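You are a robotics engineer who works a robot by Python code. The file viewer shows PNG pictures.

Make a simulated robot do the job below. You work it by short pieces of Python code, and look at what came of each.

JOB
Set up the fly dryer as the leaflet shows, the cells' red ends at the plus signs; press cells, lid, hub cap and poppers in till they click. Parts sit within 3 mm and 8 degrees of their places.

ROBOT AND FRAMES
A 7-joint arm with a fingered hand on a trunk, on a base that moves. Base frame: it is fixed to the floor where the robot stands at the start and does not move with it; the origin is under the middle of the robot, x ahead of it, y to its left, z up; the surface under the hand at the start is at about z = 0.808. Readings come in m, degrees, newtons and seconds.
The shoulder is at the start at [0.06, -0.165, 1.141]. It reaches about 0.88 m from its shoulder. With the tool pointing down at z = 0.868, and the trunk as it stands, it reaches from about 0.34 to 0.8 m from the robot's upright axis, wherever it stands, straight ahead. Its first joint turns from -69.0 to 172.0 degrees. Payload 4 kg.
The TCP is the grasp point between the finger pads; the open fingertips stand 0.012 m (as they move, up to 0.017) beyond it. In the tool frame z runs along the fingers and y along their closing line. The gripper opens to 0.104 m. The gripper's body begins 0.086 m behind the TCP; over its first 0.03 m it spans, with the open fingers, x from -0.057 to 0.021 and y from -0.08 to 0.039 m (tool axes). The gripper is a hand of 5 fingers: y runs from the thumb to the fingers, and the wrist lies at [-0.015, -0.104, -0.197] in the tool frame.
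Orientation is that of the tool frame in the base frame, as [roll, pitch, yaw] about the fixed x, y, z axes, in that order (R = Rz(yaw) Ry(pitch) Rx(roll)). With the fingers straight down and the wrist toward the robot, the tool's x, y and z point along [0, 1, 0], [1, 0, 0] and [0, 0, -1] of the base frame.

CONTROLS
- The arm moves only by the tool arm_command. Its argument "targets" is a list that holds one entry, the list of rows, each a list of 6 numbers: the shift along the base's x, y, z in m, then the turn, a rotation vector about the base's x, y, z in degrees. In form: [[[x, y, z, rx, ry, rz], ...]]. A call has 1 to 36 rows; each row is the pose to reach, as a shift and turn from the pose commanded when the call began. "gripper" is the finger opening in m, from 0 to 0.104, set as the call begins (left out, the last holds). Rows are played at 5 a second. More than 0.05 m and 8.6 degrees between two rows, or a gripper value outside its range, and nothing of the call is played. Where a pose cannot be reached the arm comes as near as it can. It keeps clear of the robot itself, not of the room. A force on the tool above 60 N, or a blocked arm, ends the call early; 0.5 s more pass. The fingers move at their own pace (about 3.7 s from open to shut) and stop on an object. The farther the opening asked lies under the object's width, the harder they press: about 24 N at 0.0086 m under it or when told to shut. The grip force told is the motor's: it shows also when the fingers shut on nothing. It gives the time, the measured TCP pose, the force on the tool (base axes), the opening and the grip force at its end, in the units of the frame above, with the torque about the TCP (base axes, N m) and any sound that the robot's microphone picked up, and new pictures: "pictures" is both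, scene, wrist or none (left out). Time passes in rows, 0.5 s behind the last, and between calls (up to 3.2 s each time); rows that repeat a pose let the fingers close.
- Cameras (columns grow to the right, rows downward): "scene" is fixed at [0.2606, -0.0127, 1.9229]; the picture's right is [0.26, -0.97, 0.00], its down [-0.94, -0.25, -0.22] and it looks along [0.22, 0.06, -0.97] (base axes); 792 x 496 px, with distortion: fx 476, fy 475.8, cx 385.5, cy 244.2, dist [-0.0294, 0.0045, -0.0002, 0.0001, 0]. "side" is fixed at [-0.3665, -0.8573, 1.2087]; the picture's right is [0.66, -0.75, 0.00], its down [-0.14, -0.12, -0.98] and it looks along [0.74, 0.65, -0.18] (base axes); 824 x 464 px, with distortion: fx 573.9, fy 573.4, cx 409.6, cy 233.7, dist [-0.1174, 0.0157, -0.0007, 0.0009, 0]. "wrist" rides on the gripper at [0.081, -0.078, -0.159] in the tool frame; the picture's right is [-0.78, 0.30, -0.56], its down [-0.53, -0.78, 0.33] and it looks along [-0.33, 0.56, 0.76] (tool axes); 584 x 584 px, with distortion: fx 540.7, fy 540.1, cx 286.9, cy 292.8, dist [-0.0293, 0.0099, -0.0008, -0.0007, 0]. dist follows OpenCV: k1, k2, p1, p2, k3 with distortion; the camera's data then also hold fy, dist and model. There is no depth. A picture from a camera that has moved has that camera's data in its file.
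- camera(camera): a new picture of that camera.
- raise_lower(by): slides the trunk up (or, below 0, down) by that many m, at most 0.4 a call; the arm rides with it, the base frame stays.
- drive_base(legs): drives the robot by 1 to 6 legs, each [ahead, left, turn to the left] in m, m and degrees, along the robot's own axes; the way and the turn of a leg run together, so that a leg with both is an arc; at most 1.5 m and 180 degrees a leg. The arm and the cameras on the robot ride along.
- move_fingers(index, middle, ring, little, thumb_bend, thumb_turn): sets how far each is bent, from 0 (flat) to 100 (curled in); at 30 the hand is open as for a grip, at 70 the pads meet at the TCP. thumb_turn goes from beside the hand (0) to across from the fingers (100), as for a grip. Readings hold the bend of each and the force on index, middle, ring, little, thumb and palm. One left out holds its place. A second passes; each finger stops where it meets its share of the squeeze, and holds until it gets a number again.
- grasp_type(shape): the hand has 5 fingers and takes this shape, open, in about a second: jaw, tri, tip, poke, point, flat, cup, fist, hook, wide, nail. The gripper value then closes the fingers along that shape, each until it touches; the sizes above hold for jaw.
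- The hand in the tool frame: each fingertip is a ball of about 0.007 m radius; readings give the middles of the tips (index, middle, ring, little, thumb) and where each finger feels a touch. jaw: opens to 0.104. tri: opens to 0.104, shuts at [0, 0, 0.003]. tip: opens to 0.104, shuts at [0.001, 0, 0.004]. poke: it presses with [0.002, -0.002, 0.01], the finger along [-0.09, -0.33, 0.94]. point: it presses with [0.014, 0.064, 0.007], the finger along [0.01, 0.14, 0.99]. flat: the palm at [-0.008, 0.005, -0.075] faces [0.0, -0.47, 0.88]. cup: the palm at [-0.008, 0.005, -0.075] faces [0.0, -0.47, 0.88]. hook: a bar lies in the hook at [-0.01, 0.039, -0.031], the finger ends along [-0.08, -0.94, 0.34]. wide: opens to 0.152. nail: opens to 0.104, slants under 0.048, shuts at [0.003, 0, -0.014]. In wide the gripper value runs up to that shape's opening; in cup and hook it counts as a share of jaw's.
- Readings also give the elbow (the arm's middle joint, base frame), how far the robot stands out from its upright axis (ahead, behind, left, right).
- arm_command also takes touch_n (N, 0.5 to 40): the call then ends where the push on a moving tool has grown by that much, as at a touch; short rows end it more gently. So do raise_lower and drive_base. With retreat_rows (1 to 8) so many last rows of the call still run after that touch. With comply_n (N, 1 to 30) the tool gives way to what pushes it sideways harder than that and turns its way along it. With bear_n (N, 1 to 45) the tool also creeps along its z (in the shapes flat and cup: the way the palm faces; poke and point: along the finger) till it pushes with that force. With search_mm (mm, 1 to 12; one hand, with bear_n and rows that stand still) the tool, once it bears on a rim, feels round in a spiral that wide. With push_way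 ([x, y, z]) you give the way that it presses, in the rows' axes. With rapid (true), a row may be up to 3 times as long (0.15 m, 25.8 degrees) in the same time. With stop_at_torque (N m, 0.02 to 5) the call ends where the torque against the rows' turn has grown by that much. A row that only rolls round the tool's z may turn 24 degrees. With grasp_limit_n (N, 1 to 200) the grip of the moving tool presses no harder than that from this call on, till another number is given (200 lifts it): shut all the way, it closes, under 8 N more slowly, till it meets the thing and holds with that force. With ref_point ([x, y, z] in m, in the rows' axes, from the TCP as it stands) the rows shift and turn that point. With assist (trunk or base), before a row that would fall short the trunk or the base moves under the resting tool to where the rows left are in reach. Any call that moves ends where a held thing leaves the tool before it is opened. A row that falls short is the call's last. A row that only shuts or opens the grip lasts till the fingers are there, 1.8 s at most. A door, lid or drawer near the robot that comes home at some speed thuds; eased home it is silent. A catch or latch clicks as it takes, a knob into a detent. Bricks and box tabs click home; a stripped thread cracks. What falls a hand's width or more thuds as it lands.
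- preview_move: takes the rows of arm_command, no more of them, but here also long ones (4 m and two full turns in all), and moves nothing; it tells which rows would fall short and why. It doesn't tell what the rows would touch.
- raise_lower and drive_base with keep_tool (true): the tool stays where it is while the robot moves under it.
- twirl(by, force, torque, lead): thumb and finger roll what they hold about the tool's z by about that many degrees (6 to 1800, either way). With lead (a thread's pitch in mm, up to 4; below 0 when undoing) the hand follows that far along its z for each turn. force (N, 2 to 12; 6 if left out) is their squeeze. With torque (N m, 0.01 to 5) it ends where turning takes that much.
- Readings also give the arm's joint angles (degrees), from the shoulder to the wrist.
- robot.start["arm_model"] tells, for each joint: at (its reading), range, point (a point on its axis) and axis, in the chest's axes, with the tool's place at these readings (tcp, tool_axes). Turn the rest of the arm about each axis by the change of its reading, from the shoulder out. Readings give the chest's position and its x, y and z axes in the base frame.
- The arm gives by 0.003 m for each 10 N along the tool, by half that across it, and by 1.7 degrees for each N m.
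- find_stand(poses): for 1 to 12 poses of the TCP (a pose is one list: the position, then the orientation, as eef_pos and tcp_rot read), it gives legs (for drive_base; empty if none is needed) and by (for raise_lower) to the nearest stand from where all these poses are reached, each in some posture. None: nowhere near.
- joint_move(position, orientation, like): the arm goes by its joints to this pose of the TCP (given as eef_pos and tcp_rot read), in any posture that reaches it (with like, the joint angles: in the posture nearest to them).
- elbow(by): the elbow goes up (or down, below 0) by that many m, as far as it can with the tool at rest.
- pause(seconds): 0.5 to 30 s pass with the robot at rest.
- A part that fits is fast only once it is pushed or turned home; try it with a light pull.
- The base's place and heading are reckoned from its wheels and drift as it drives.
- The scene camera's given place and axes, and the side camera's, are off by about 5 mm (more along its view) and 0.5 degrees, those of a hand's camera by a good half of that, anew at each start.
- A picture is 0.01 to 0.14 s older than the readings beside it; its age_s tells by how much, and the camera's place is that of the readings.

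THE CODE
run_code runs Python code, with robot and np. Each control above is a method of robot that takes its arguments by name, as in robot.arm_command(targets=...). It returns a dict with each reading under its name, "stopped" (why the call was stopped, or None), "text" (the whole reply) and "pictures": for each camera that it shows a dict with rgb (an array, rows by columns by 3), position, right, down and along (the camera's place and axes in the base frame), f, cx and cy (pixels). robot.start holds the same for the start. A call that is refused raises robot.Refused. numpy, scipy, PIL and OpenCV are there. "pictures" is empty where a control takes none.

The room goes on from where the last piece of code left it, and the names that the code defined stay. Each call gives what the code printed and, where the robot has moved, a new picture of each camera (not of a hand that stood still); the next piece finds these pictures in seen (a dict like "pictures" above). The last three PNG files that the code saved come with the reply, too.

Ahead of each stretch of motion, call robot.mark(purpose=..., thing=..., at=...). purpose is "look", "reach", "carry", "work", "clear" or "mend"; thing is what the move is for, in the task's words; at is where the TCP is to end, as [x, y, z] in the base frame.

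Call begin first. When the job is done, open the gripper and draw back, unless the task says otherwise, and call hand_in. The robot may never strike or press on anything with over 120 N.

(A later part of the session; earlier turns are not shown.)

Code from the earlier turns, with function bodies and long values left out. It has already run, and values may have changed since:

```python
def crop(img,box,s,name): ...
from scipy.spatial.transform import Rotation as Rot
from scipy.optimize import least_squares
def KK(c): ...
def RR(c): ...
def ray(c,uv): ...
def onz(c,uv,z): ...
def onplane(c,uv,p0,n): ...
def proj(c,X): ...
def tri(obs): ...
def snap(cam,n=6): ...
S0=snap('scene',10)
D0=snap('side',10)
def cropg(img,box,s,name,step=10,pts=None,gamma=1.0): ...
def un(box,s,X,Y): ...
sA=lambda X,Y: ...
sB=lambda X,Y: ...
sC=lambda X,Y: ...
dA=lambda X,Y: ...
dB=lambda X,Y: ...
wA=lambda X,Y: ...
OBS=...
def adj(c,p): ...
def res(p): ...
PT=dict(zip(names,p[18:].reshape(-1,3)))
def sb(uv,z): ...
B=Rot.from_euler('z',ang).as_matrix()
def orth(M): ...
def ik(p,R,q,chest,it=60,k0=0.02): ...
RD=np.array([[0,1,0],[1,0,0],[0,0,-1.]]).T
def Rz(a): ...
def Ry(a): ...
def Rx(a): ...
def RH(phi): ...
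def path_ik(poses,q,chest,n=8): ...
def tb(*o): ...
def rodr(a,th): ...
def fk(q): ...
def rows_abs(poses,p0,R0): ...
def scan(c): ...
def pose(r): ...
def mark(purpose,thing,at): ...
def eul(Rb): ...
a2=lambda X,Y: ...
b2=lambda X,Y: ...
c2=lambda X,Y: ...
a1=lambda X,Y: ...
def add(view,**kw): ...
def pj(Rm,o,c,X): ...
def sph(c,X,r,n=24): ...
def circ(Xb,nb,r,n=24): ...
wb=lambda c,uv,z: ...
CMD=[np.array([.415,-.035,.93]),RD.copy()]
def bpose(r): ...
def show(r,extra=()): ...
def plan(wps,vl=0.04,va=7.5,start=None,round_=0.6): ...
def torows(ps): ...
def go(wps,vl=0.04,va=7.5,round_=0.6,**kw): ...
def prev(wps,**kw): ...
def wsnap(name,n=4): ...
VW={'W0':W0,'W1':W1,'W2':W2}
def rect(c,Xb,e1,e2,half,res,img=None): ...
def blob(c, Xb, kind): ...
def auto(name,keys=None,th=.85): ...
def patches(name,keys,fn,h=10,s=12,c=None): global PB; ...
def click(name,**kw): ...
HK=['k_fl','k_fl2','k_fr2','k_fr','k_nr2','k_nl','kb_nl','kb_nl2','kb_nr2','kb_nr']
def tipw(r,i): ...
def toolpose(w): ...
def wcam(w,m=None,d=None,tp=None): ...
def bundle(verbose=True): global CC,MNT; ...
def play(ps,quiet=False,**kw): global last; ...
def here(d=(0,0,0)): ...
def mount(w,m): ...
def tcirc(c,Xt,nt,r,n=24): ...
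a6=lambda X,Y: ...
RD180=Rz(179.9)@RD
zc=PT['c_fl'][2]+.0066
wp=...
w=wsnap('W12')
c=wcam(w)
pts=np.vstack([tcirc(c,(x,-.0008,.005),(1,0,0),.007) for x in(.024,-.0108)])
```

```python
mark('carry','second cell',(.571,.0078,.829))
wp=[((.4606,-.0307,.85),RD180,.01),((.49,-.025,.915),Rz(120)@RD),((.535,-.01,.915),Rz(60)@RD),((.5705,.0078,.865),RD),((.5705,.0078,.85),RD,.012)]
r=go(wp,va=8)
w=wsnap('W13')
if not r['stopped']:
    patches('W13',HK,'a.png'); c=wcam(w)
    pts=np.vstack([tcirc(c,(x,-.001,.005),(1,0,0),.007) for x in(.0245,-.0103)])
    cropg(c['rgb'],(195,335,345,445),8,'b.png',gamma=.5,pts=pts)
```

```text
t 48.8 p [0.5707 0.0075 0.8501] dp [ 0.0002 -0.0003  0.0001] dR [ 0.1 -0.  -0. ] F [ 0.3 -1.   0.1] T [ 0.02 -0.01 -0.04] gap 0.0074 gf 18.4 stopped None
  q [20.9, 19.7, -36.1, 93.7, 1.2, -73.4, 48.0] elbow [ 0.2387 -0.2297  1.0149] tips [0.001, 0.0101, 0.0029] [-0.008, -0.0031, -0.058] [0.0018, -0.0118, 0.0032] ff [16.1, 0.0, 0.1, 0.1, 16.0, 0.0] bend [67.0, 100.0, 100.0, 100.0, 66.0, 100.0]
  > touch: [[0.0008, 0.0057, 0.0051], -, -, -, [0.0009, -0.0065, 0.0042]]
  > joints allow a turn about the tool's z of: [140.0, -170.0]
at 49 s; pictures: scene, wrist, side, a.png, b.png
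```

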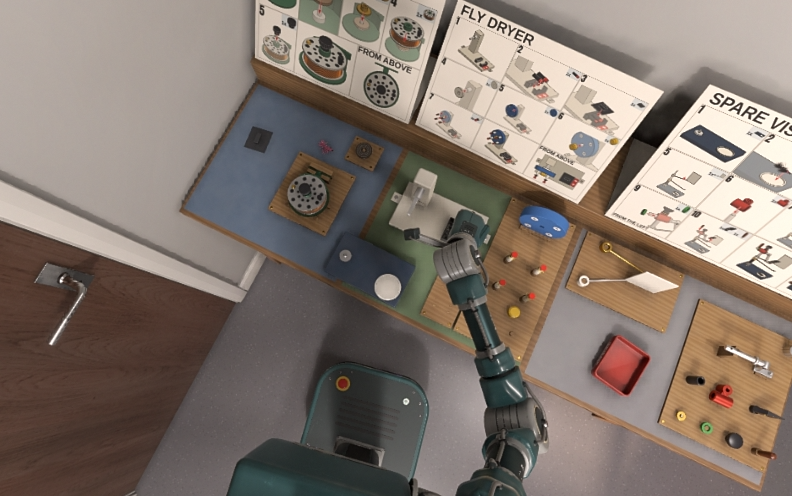

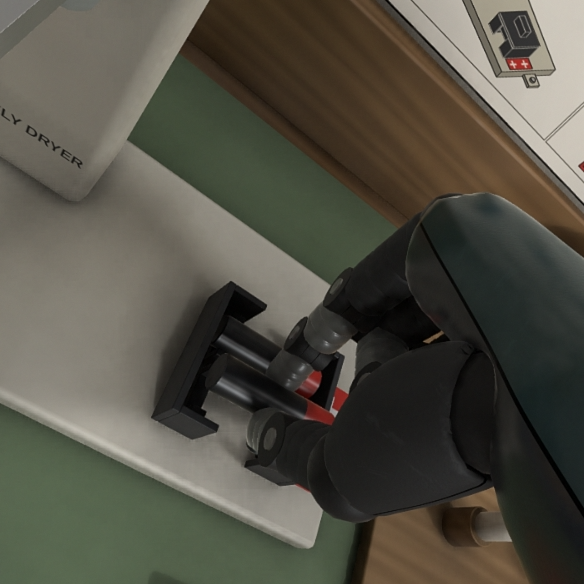

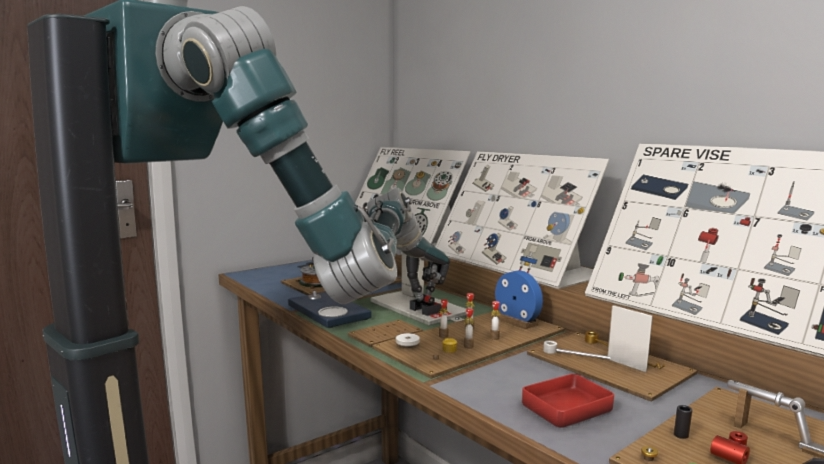

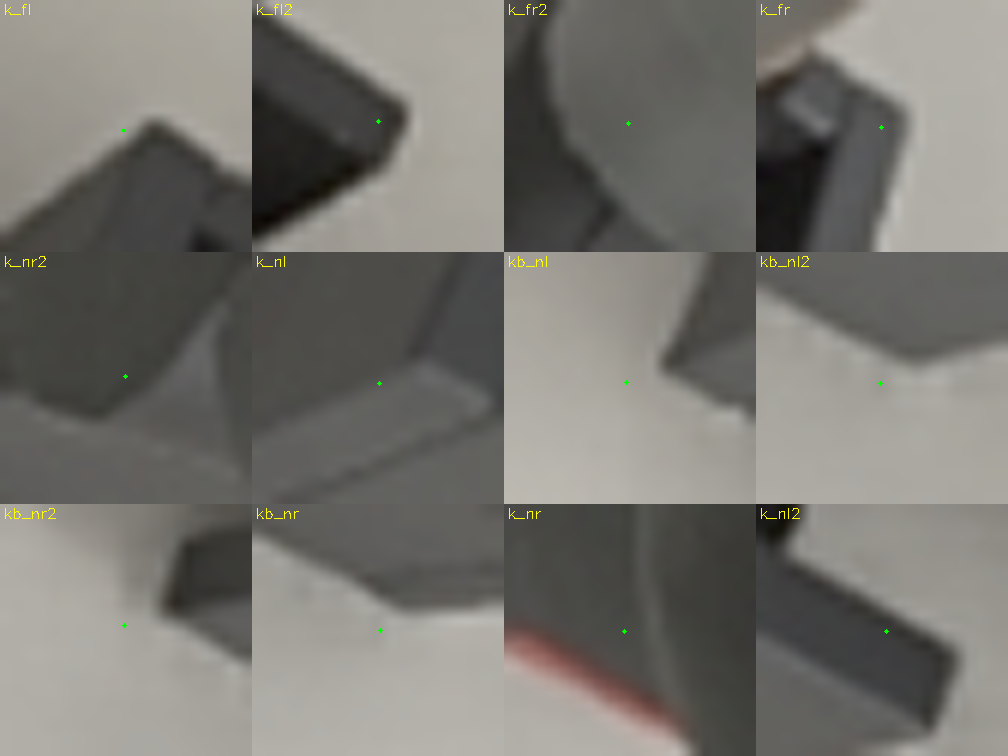

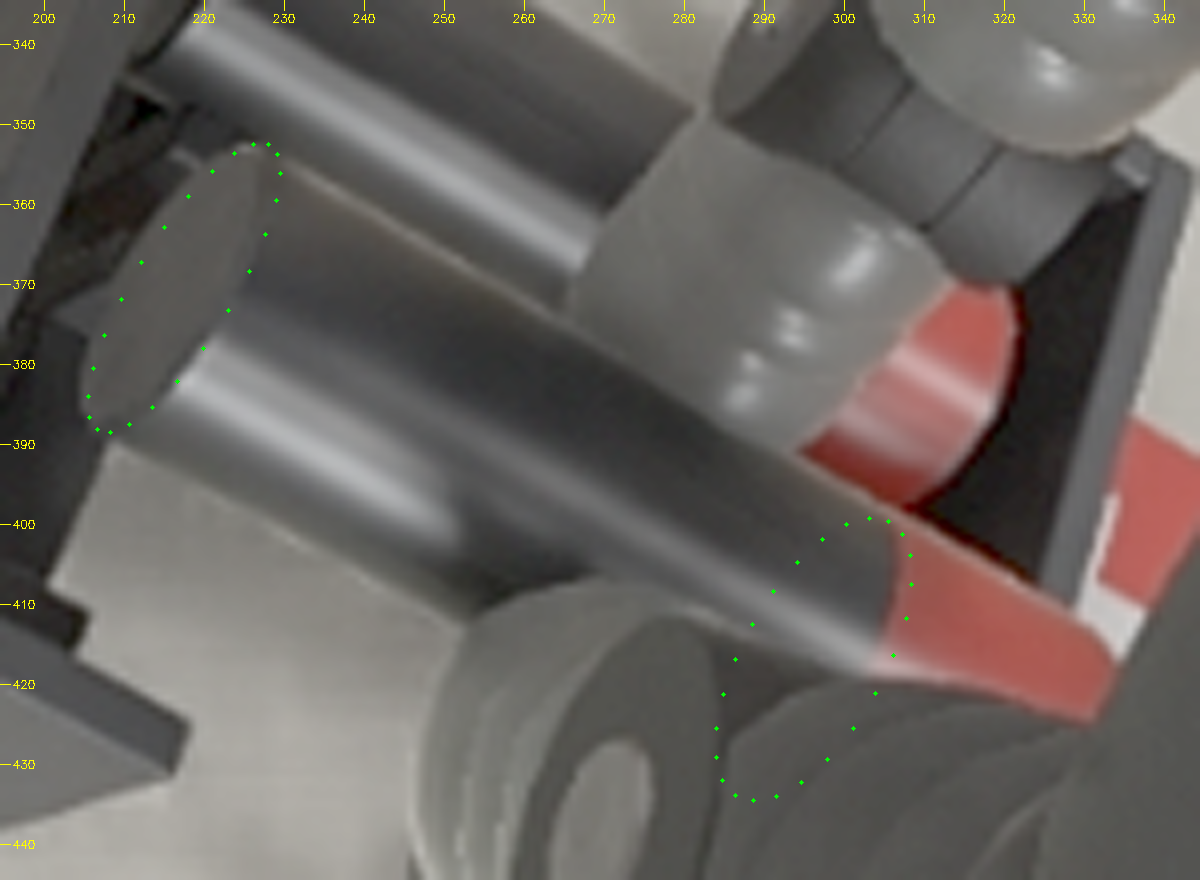

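```python
click('W13',k_fl=(157,117),k_fl2=(414,106),k_fr=(909,108),k_nl=(420,359),kb_nl=(658,369),kb_nl2=(912,366),kb_nr2=(157,611),kb_nr=(403,612))
def locate(name,sp=.0008,sr=.0015):
    w=VW[name]; ks=[k for k in OBS if name in OBS[k] and k in PT]; X=np.array([PT[k] for k in ks]); uv=np.array([OBS[k][name] for k in ks])
    f=lambda d: np.r_[((proj(wcam(w,d=d),X)-uv)/.3).ravel(),d[:3]/sp,d[3:]/sr]
    s=least_squares(f,np.zeros(6),x_scale=.001,loss='soft_l1',f_scale=2); c=wcam(w,d=s.x); CC[name]=c
    print(name,len(ks),'cost',round(s.cost,1),'d',s.x,'tool',B.T@c['tool'][0],'tool-cmd',B.T@c['tool'][0]-w['cmd'][0],np.degrees(Rot.from_matrix(B.T@c['tool'][1]@w['cmd'][1].T).as_rotvec()).round(2)); return c
c=locate('W13'); p,R=c['tool']
print('cell',B.T@(p+R@np.array([-.0001,-.001,.005])))
hc=B.T@np.mean([PT[k] for k in('k_fl','k_fr','k_nl','k_nr')],0); print(hc,hc[0]-.0125)
```

```text
W13 8 cost 7.4 d [-0.0007  0.0007 -0.0006 -0.0007  0.0001  0.0004] tool [0.5704 0.0076 0.8492] tool-cmd [-0.0001 -0.0002 -0.0008] [0.06 0.09 0.02]
cell [0.5694 0.0076 0.8442]
[0.5824 0.0078 0.8332] 0.5699146949999716
at 49 s; pictures: none, as the robot has not moved
```

```python
r=go([((.571,.0079,.839),RD,.004),((.571,.0079,.828),RD,.0015)],round_=0.3,touch_n=4)
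w=wsnap('W14')
cropg(w['rgb'],(160,250,400,510),5,'a.png',step=20,gamma=.5)
```

```text
t 51.1 p [0.5725 0.0071 0.8344] dp [ 0.0015 -0.0008  0.0064] dR [ 0.1 -0.  -0. ] F [-0.7 -1.   0. ] T [0.01 0.01 0.  ] gap 0.0071 gf 18.3 stopped stopped in row 9: the force on the tool changed by as much as was asked; the commanded pose now lies on the row's line, as far along as the tool got
  q [20.5, 19.3, -36.3, 91.4, 0.5, -71.1, 48.3] elbow [ 0.2369 -0.2315  1.014 ] tips [0.0005, 0.0089, 0.0037] [-0.008, -0.0031, -0.058] [0.0017, -0.0116, 0.0026] ff [14.3, 0.0, 0.1, 0.0, 16.4, 0.0] bend [68.0, 100.0, 100.0, 100.0, 66.0, 100.0]
  > touch: [[0.0022, 0.0062, 0.0056], -, -, -, [0.0023, -0.0074, 0.0043]]
  > joints allow a turn about the tool's z of: [130.0, -150.0]
  > stopped in row 9: the force on the tool changed by as much as was asked; the commanded pose now lies on the row's line, as far along as the tool got
  (cmd on line) [0.571  0.0079 0.8344]
at 51 s; pictures: scene, wrist, side, a.png
```

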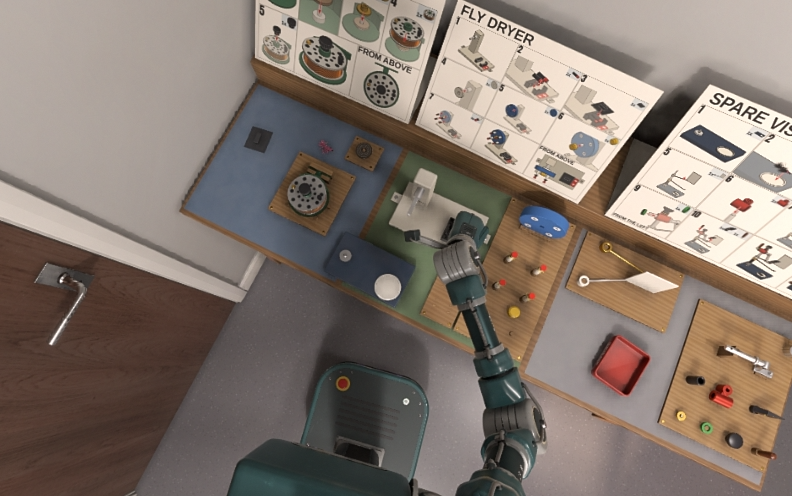

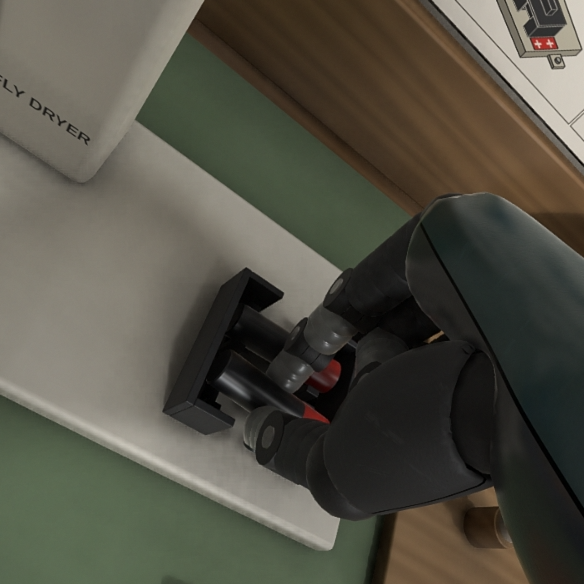

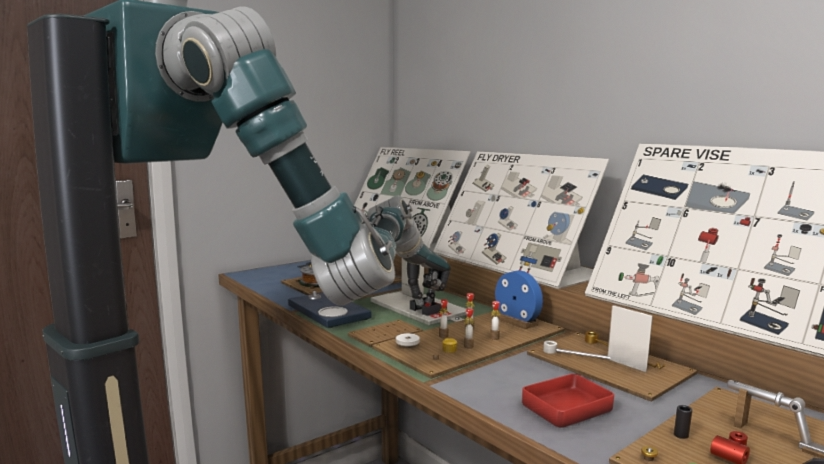

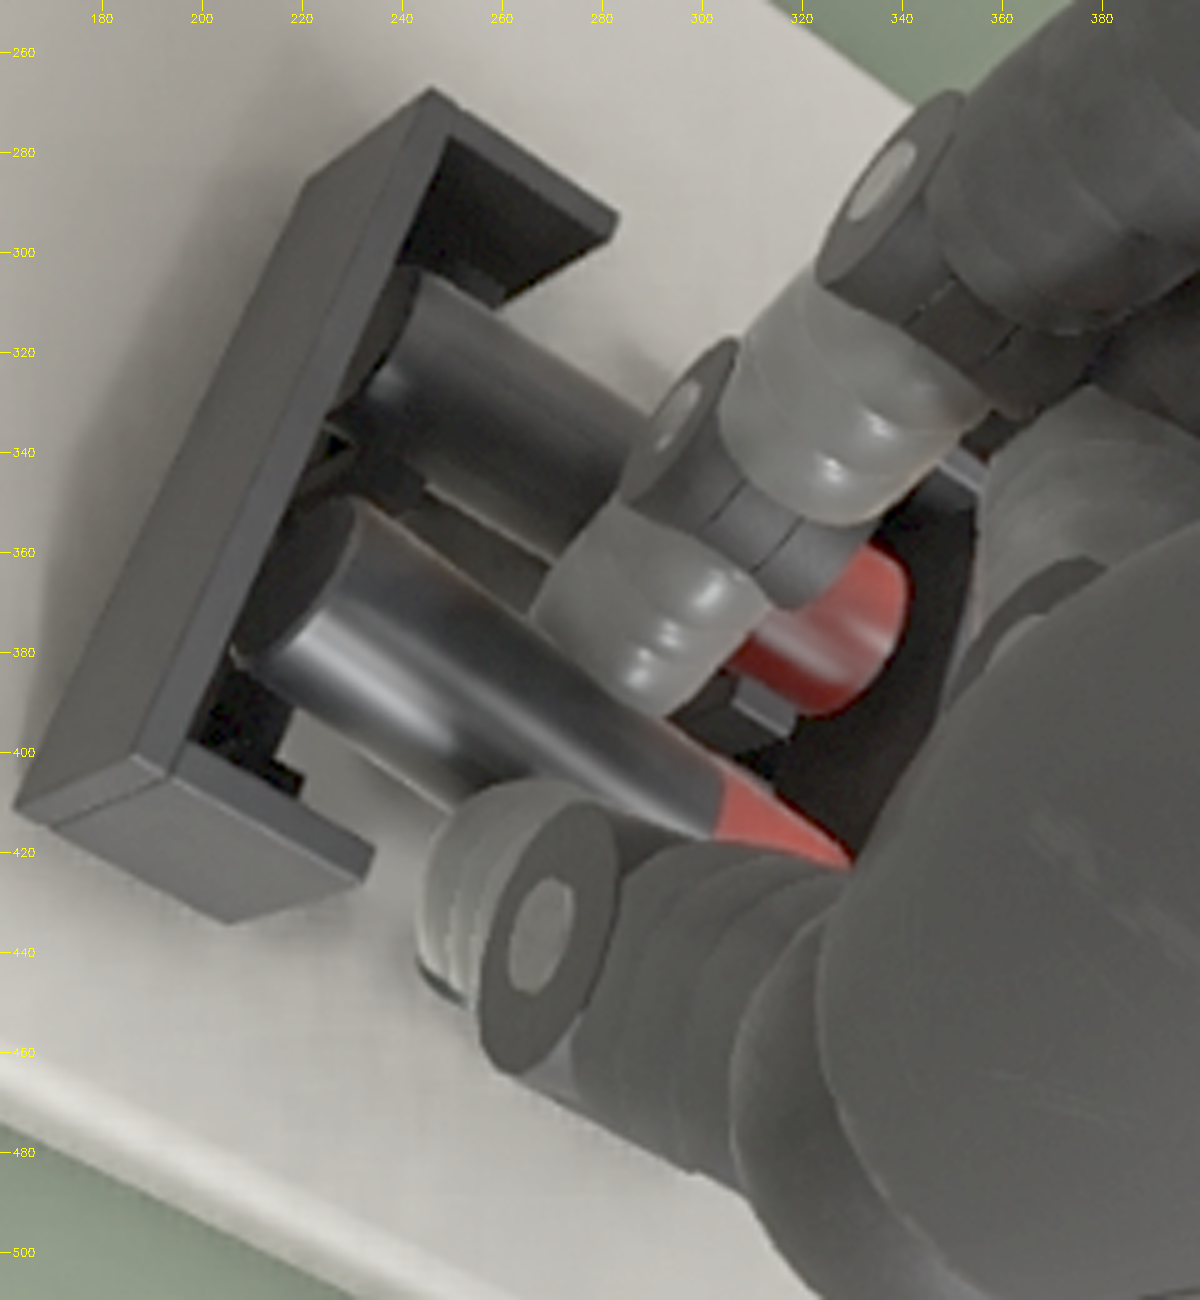

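```python
mark('work','second cell',(.570,.0079,.828))
ct=np.array([0,-.001,.005]); C0=CMD[0]+CMD[1]@ct
ps=[]
for a,dz in[(-3,0),(-7,-.0003),(-10,-.0007),(-12,-.0012)]+[(-12,-.0012-.001*i) for i in range(1,7)]:
    R=Ry(a)@RD; ps.append((C0+[0,0,dz]-R@ct,R))
r=play(ps,touch_n=14)
w=wsnap('W15')
cropg(w['rgb'],(160,250,400,510),5,'a.png',step=20,gamma=.5)
```

```text
t 53.5 p [0.5709 0.0075 0.8309] dp [ 0.0009 -0.0004  0.0036] dR [ 0.2  0.2 -0.1] F [-3.  -3.3  4.9] T [-0.02  0.01 -0.02] gap 0.0068 gf 17.8 stopped None
  q [14.5, 19.7, -37.7, 93.9, -14.4, -62.0, 56.2] elbow [ 0.2045 -0.2348  1.0003] tips [0.0009, 0.0098, 0.0044] [-0.008, -0.0031, -0.058] [0.0014, -0.0126, 0.0031] ff [16.0, 0.0, 0.1, 0.1, 18.5, 0.0] bend [68.0, 100.0, 100.0, 100.0, 66.0, 100.0]
  > touch: [[0.0013, 0.0065, 0.0058], -, -, -, [0.0012, -0.0083, 0.0047]]
  > joints allow a turn about the tool's z of: [160.0, -230.0]
  > heard: snap
at 53 s; pictures: scene, wrist, side, a.png
```

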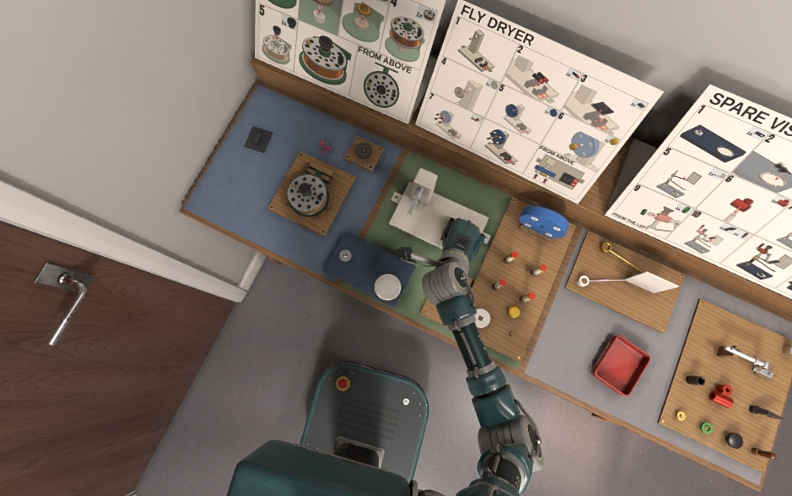

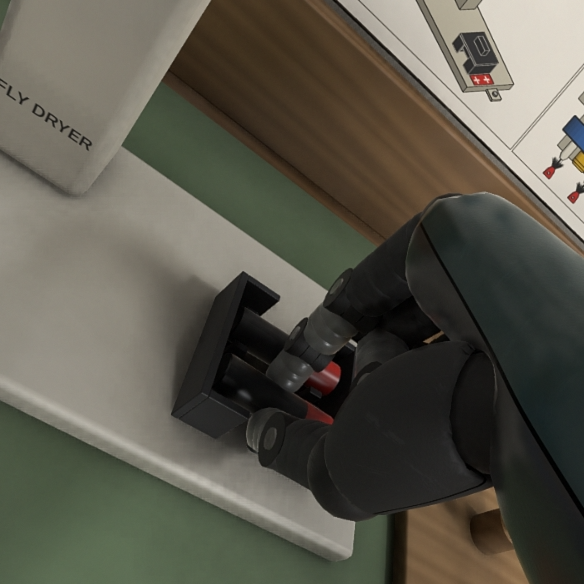

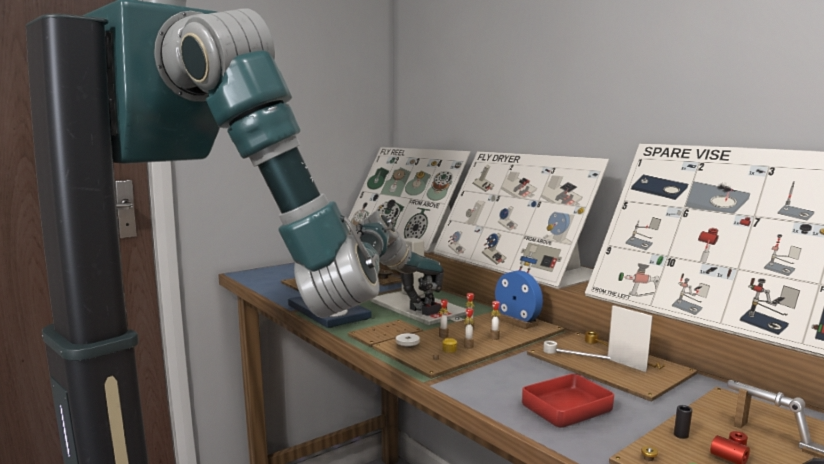

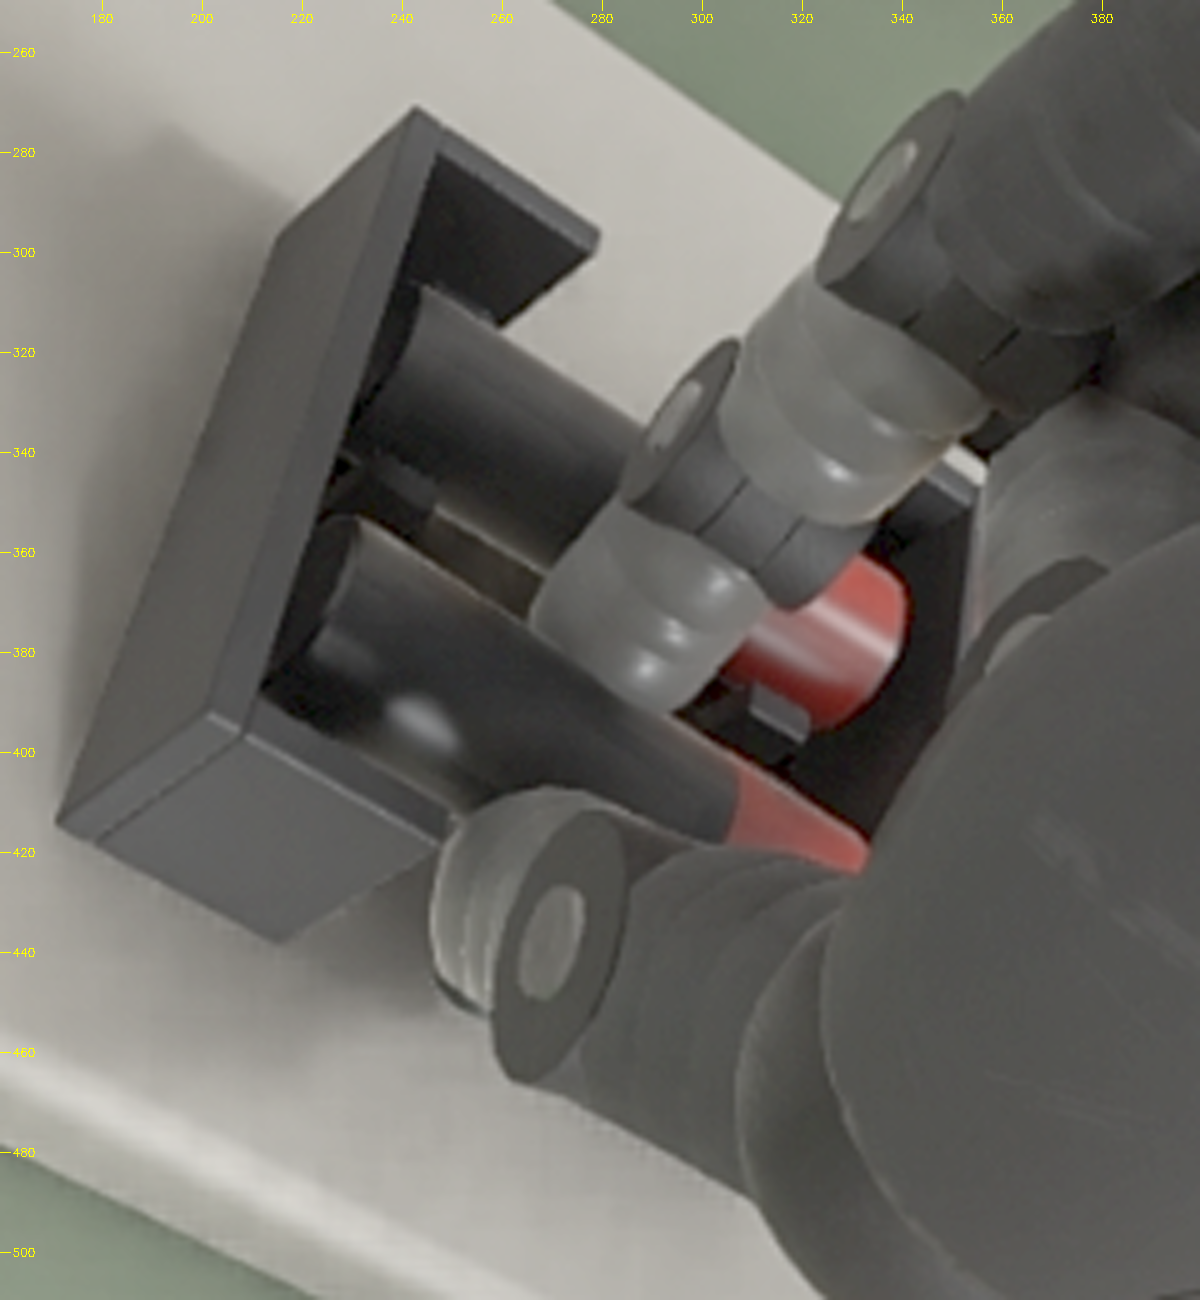

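```python
r=play([here((-.0002,-.0003,z)) for z in(.002,.004,.005,.005,.005)])
sL=lambda X,Y: un((170,70),5,X,Y)
Lc=np.array([wb(CC['S'],sL(*x),.808) for x in[(413,282),(516,311),(473,415),(370,383)]]); print(Lc,Lc.mean(0))
for i in range(4):
    d=Lc[(i+1)%4]-Lc[i]; print(np.linalg.norm(d),np.degrees(np.arctan2(d[1],d[0])))
cropg(S0['rgb'],(235,118,283,162),20,'a.png',gamma=.6)
cropg(D0['rgb'],(210,235,400,330),6,'b.png',gamma=.6)
print(tb((CC['S'],un((410,0),5,243,461)),(CC['D'],un((350,140),5,598,365))))
```

```text
t 54.5 p [0.5688 0.007  0.8314] dp [-0.0009 -0.0006 -0.0009] dR [ 0.2  0.5 -0. ] F [-2.3 -1.3 -3. ] T [0.02 0.02 0.  ] gap 0.0065 gf 18.0 stopped None
  q [14.5, 19.9, -37.5, 94.4, -14.1, -62.4, 55.9] elbow [ 0.2007 -0.2353  1.0023] tips [0.0009, 0.0088, 0.0041] [-0.008, -0.0031, -0.058] [0.0014, -0.0126, 0.0031] ff [13.4, 0.1, 0.0, 0.1, 15.9, 0.0] bend [68.0, 100.0, 100.0, 100.0, 67.0, 100.0]
  > mean force: [-1.48, -1.21, -2.97]
  > touch: [[0.002, 0.0055, 0.0053], -, -, -, [0.0025, -0.0073, 0.0038]]
  > joints allow a turn about the tool's z of: [160.0, -230.0]
[[0.6209 0.5928 0.808 ]
 [0.6294 0.537  0.808 ]
 [0.5699 0.529  0.808 ]
 [0.5627 0.585  0.808 ]] [0.5957 0.5609 0.808 ]
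0.05642594503494175 -81.32368287010326
0.06006258478736577 -172.37939622512002
0.05643031429152345 97.35432833987537
0.05876070671896158 7.607598248280532
(array([0.826 , 0.1353, 0.9919]), [array([ 0.3, -0.2]), array([-0.3,  0.1])])
at 55 s; pictures: scene, wrist, side, a.png, b.png
```

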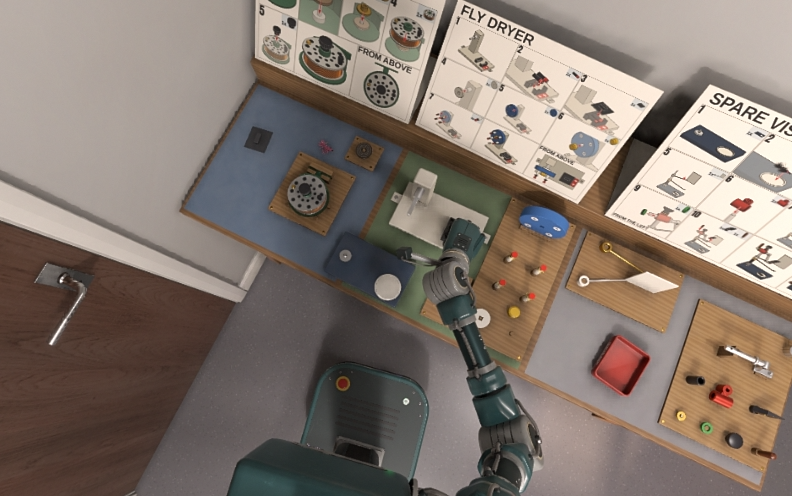

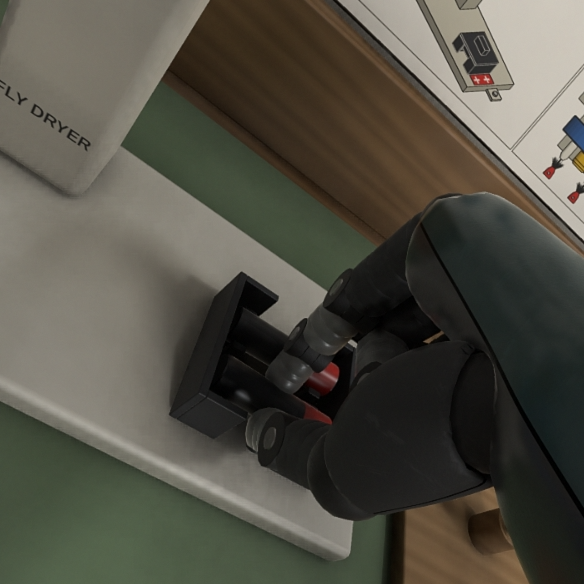

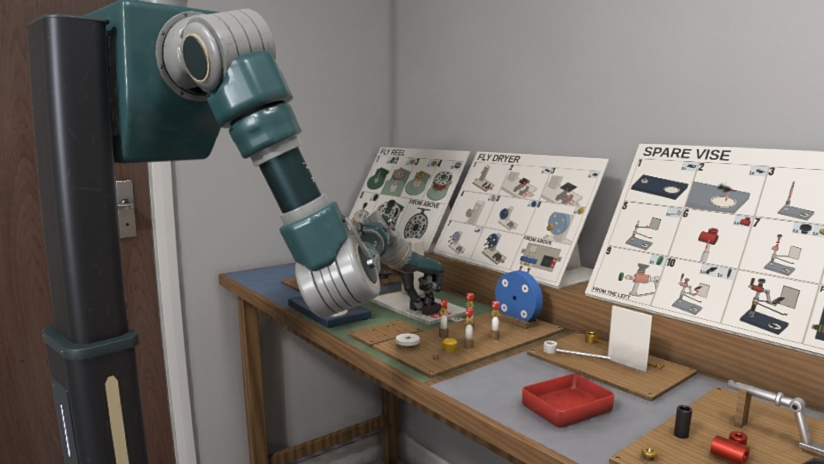

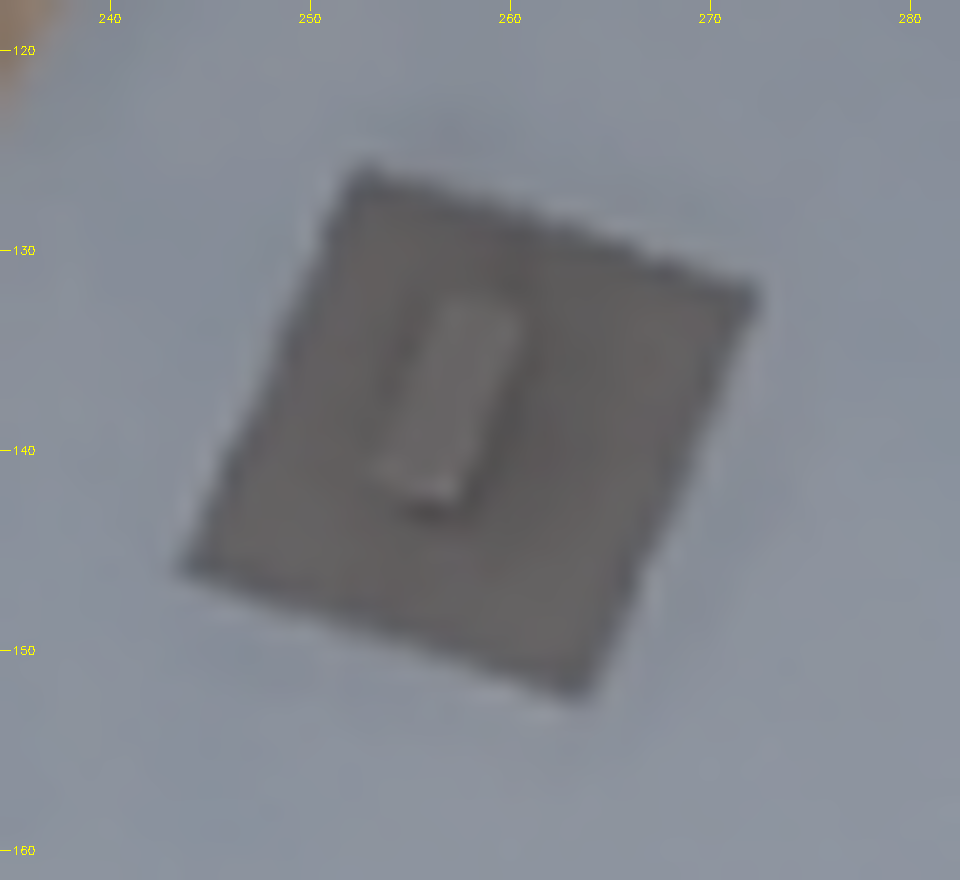

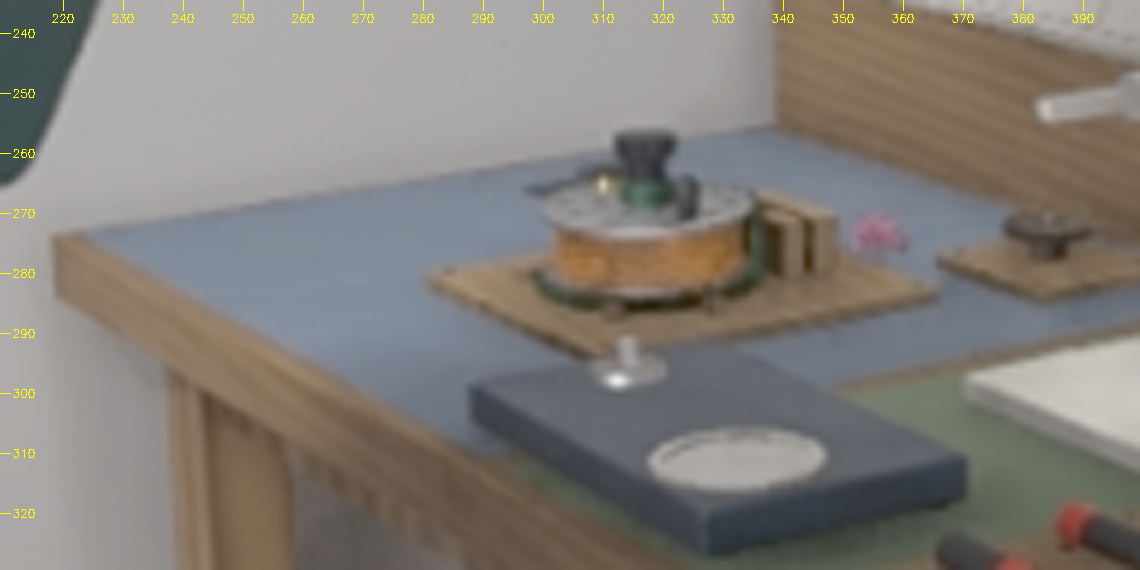

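```python
mark('clear','second cell',(.566,.0076,.87))
r=play([here((0,0,-.0005)),here((-.0005,0,0))],gripper=0.016)
mark('reach','lid',(.5957,.561,.82))
wp=[((.566,.0076,.865),CMD[1],.012),((.52,.03,.97),Rz(20)@RD),((.50,.09,1.0),Rz(45)@RD)]
r=go(wp,va=8)
w=wsnap('W16')
cropg(w['rgb'],(200,0,584,330),3.4,'a.png',step=50,gamma=1)
```

```text
t 56.0 p [0.5711 0.0074 0.8331] dp [ 0.0018 -0.0002  0.0008] dR [ 0.3  0.4 -0. ] F [-0.3 -0.2  0. ] T [ 0.03 -0.03  0.  ] gap 0.0185 gf 0.1 stopped None
  q [14.4, 19.9, -37.5, 94.6, -14.1, -62.4, 55.9] elbow [ 0.202  -0.2362  1.001 ] tips [0.0009, 0.0137, 0.0043] [-0.0081, -0.0044, -0.0559] [0.0003, -0.0174, 0.0021] ff [0.6, 0.0, 0.1, 0.0, 0.1, 0.0] bend [65.0, 99.0, 100.0, 100.0, 62.0, 100.0]
  > touch: [[0.0039, 0.0175, 0.0101], -, -, -, -]
  > joints allow a turn about the tool's z of: [160.0, -230.0]
t 58.8 p [0.5019 0.0894 0.9998] dp [ 0.0019 -0.0006 -0.0002] dR [-0.1  0.4 -0.1] F [-0.2 -0.6 -0.4] T [ 0.   -0.01  0.03] gap 0.0155 gf 0.0 stopped None
  q [33.1, 24.1, -39.6, 113.2, 33.5, -84.0, 16.1] elbow [ 0.2939 -0.2401  1.0572] tips [0.0008, 0.0154, 0.004] [-0.009, -0.0024, -0.0463] [0.0013, -0.016, 0.0032] ff [0.0, 0.1, 0.0, 0.0, 0.0, 0.0] bend [63.0, 93.0, 95.0, 96.0, 63.0, 100.0]
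  > joints allow a turn about the tool's z of: [60.0, -200.0]
at 59 s; pictures: scene, wrist, side, a.png
```

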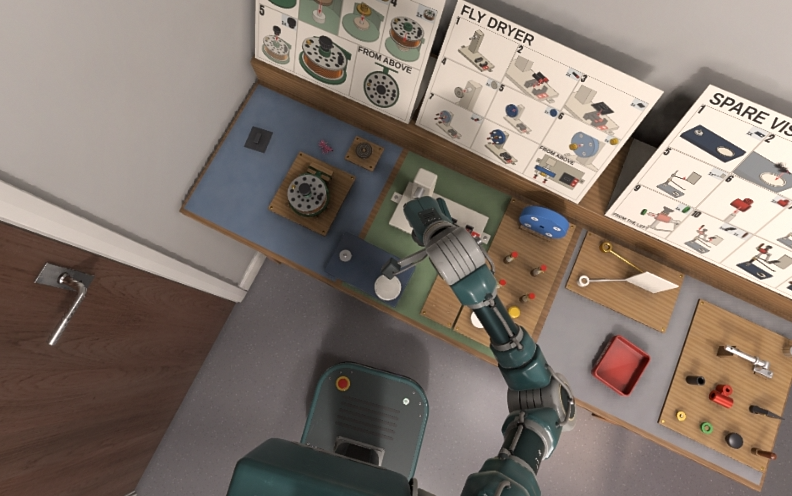

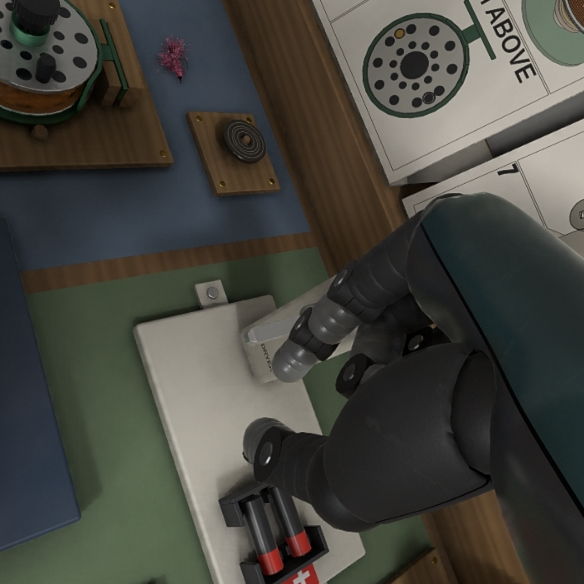

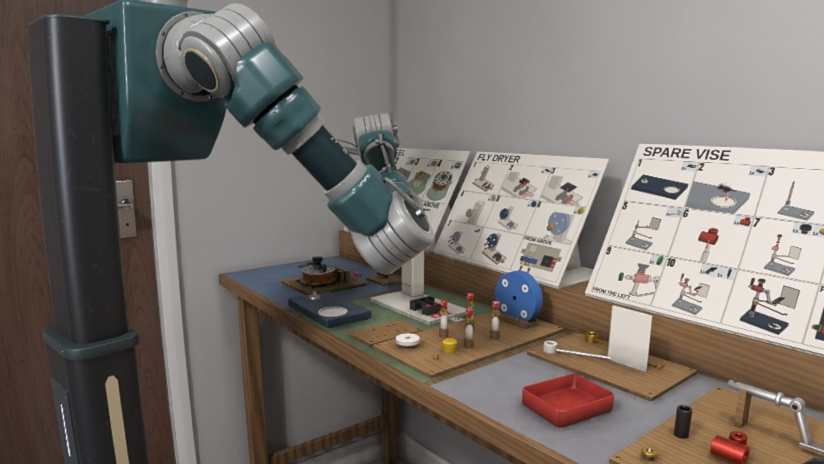

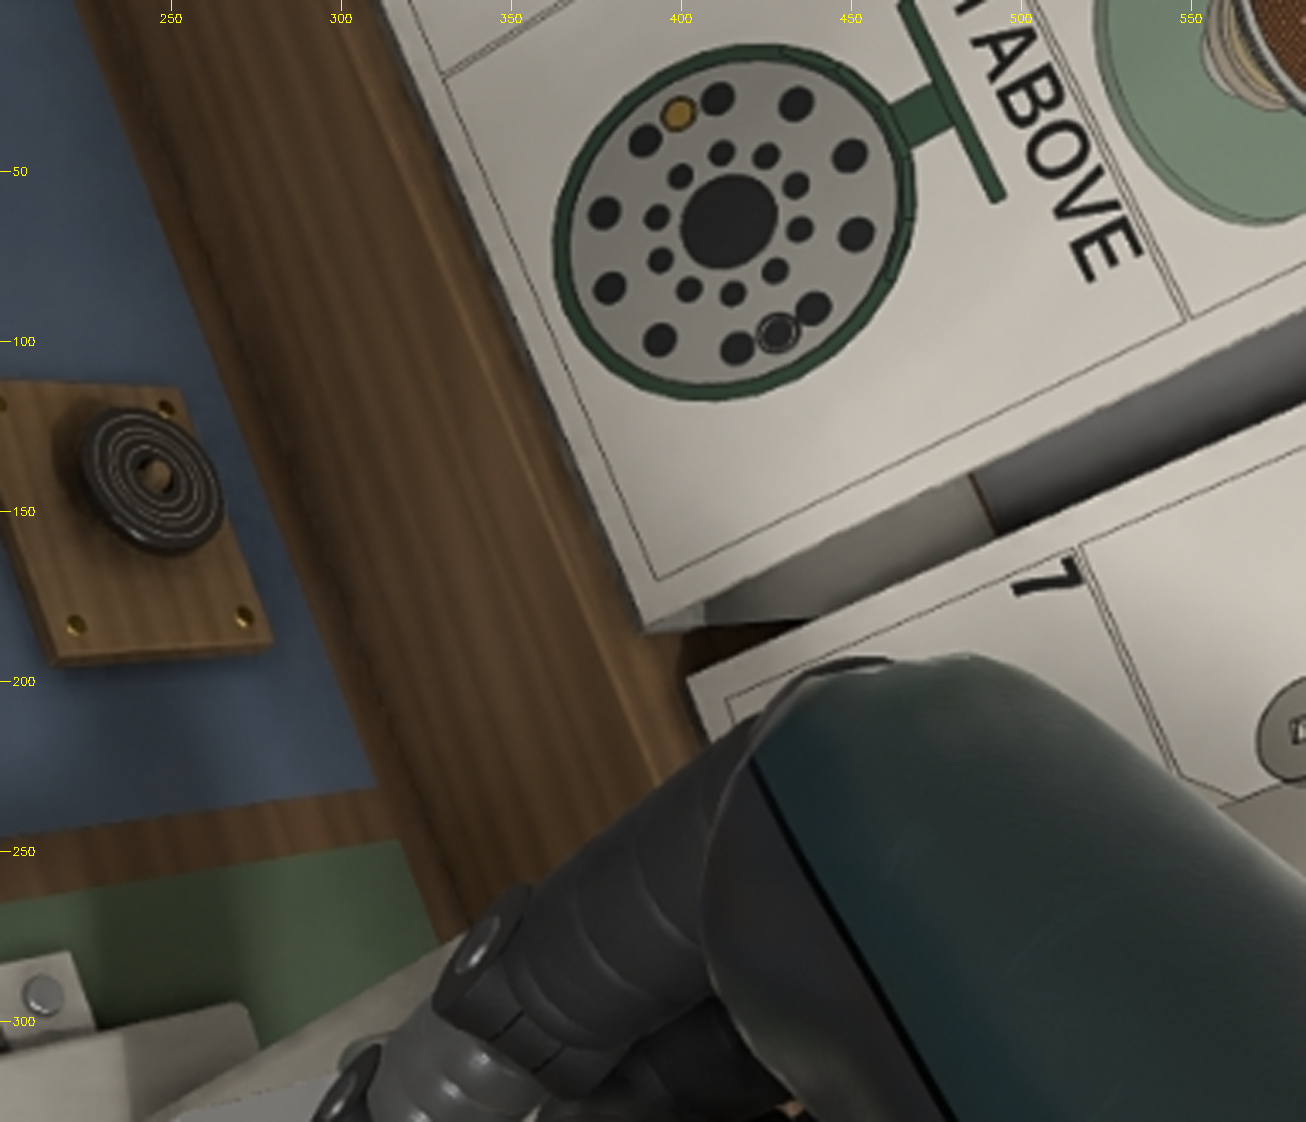

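```python
cropg(w['rgb'],(185,270,325,400),8,'a.png',gamma=.8)
cropg(w['rgb'],(205,470,345,584),8,'b.png',gamma=.5)
cropg(w['rgb'],(544,185,584,245),14,'c.png',gamma=.8)
```

```text
at 59 s; pictures: a.png, b.png, c.png
```

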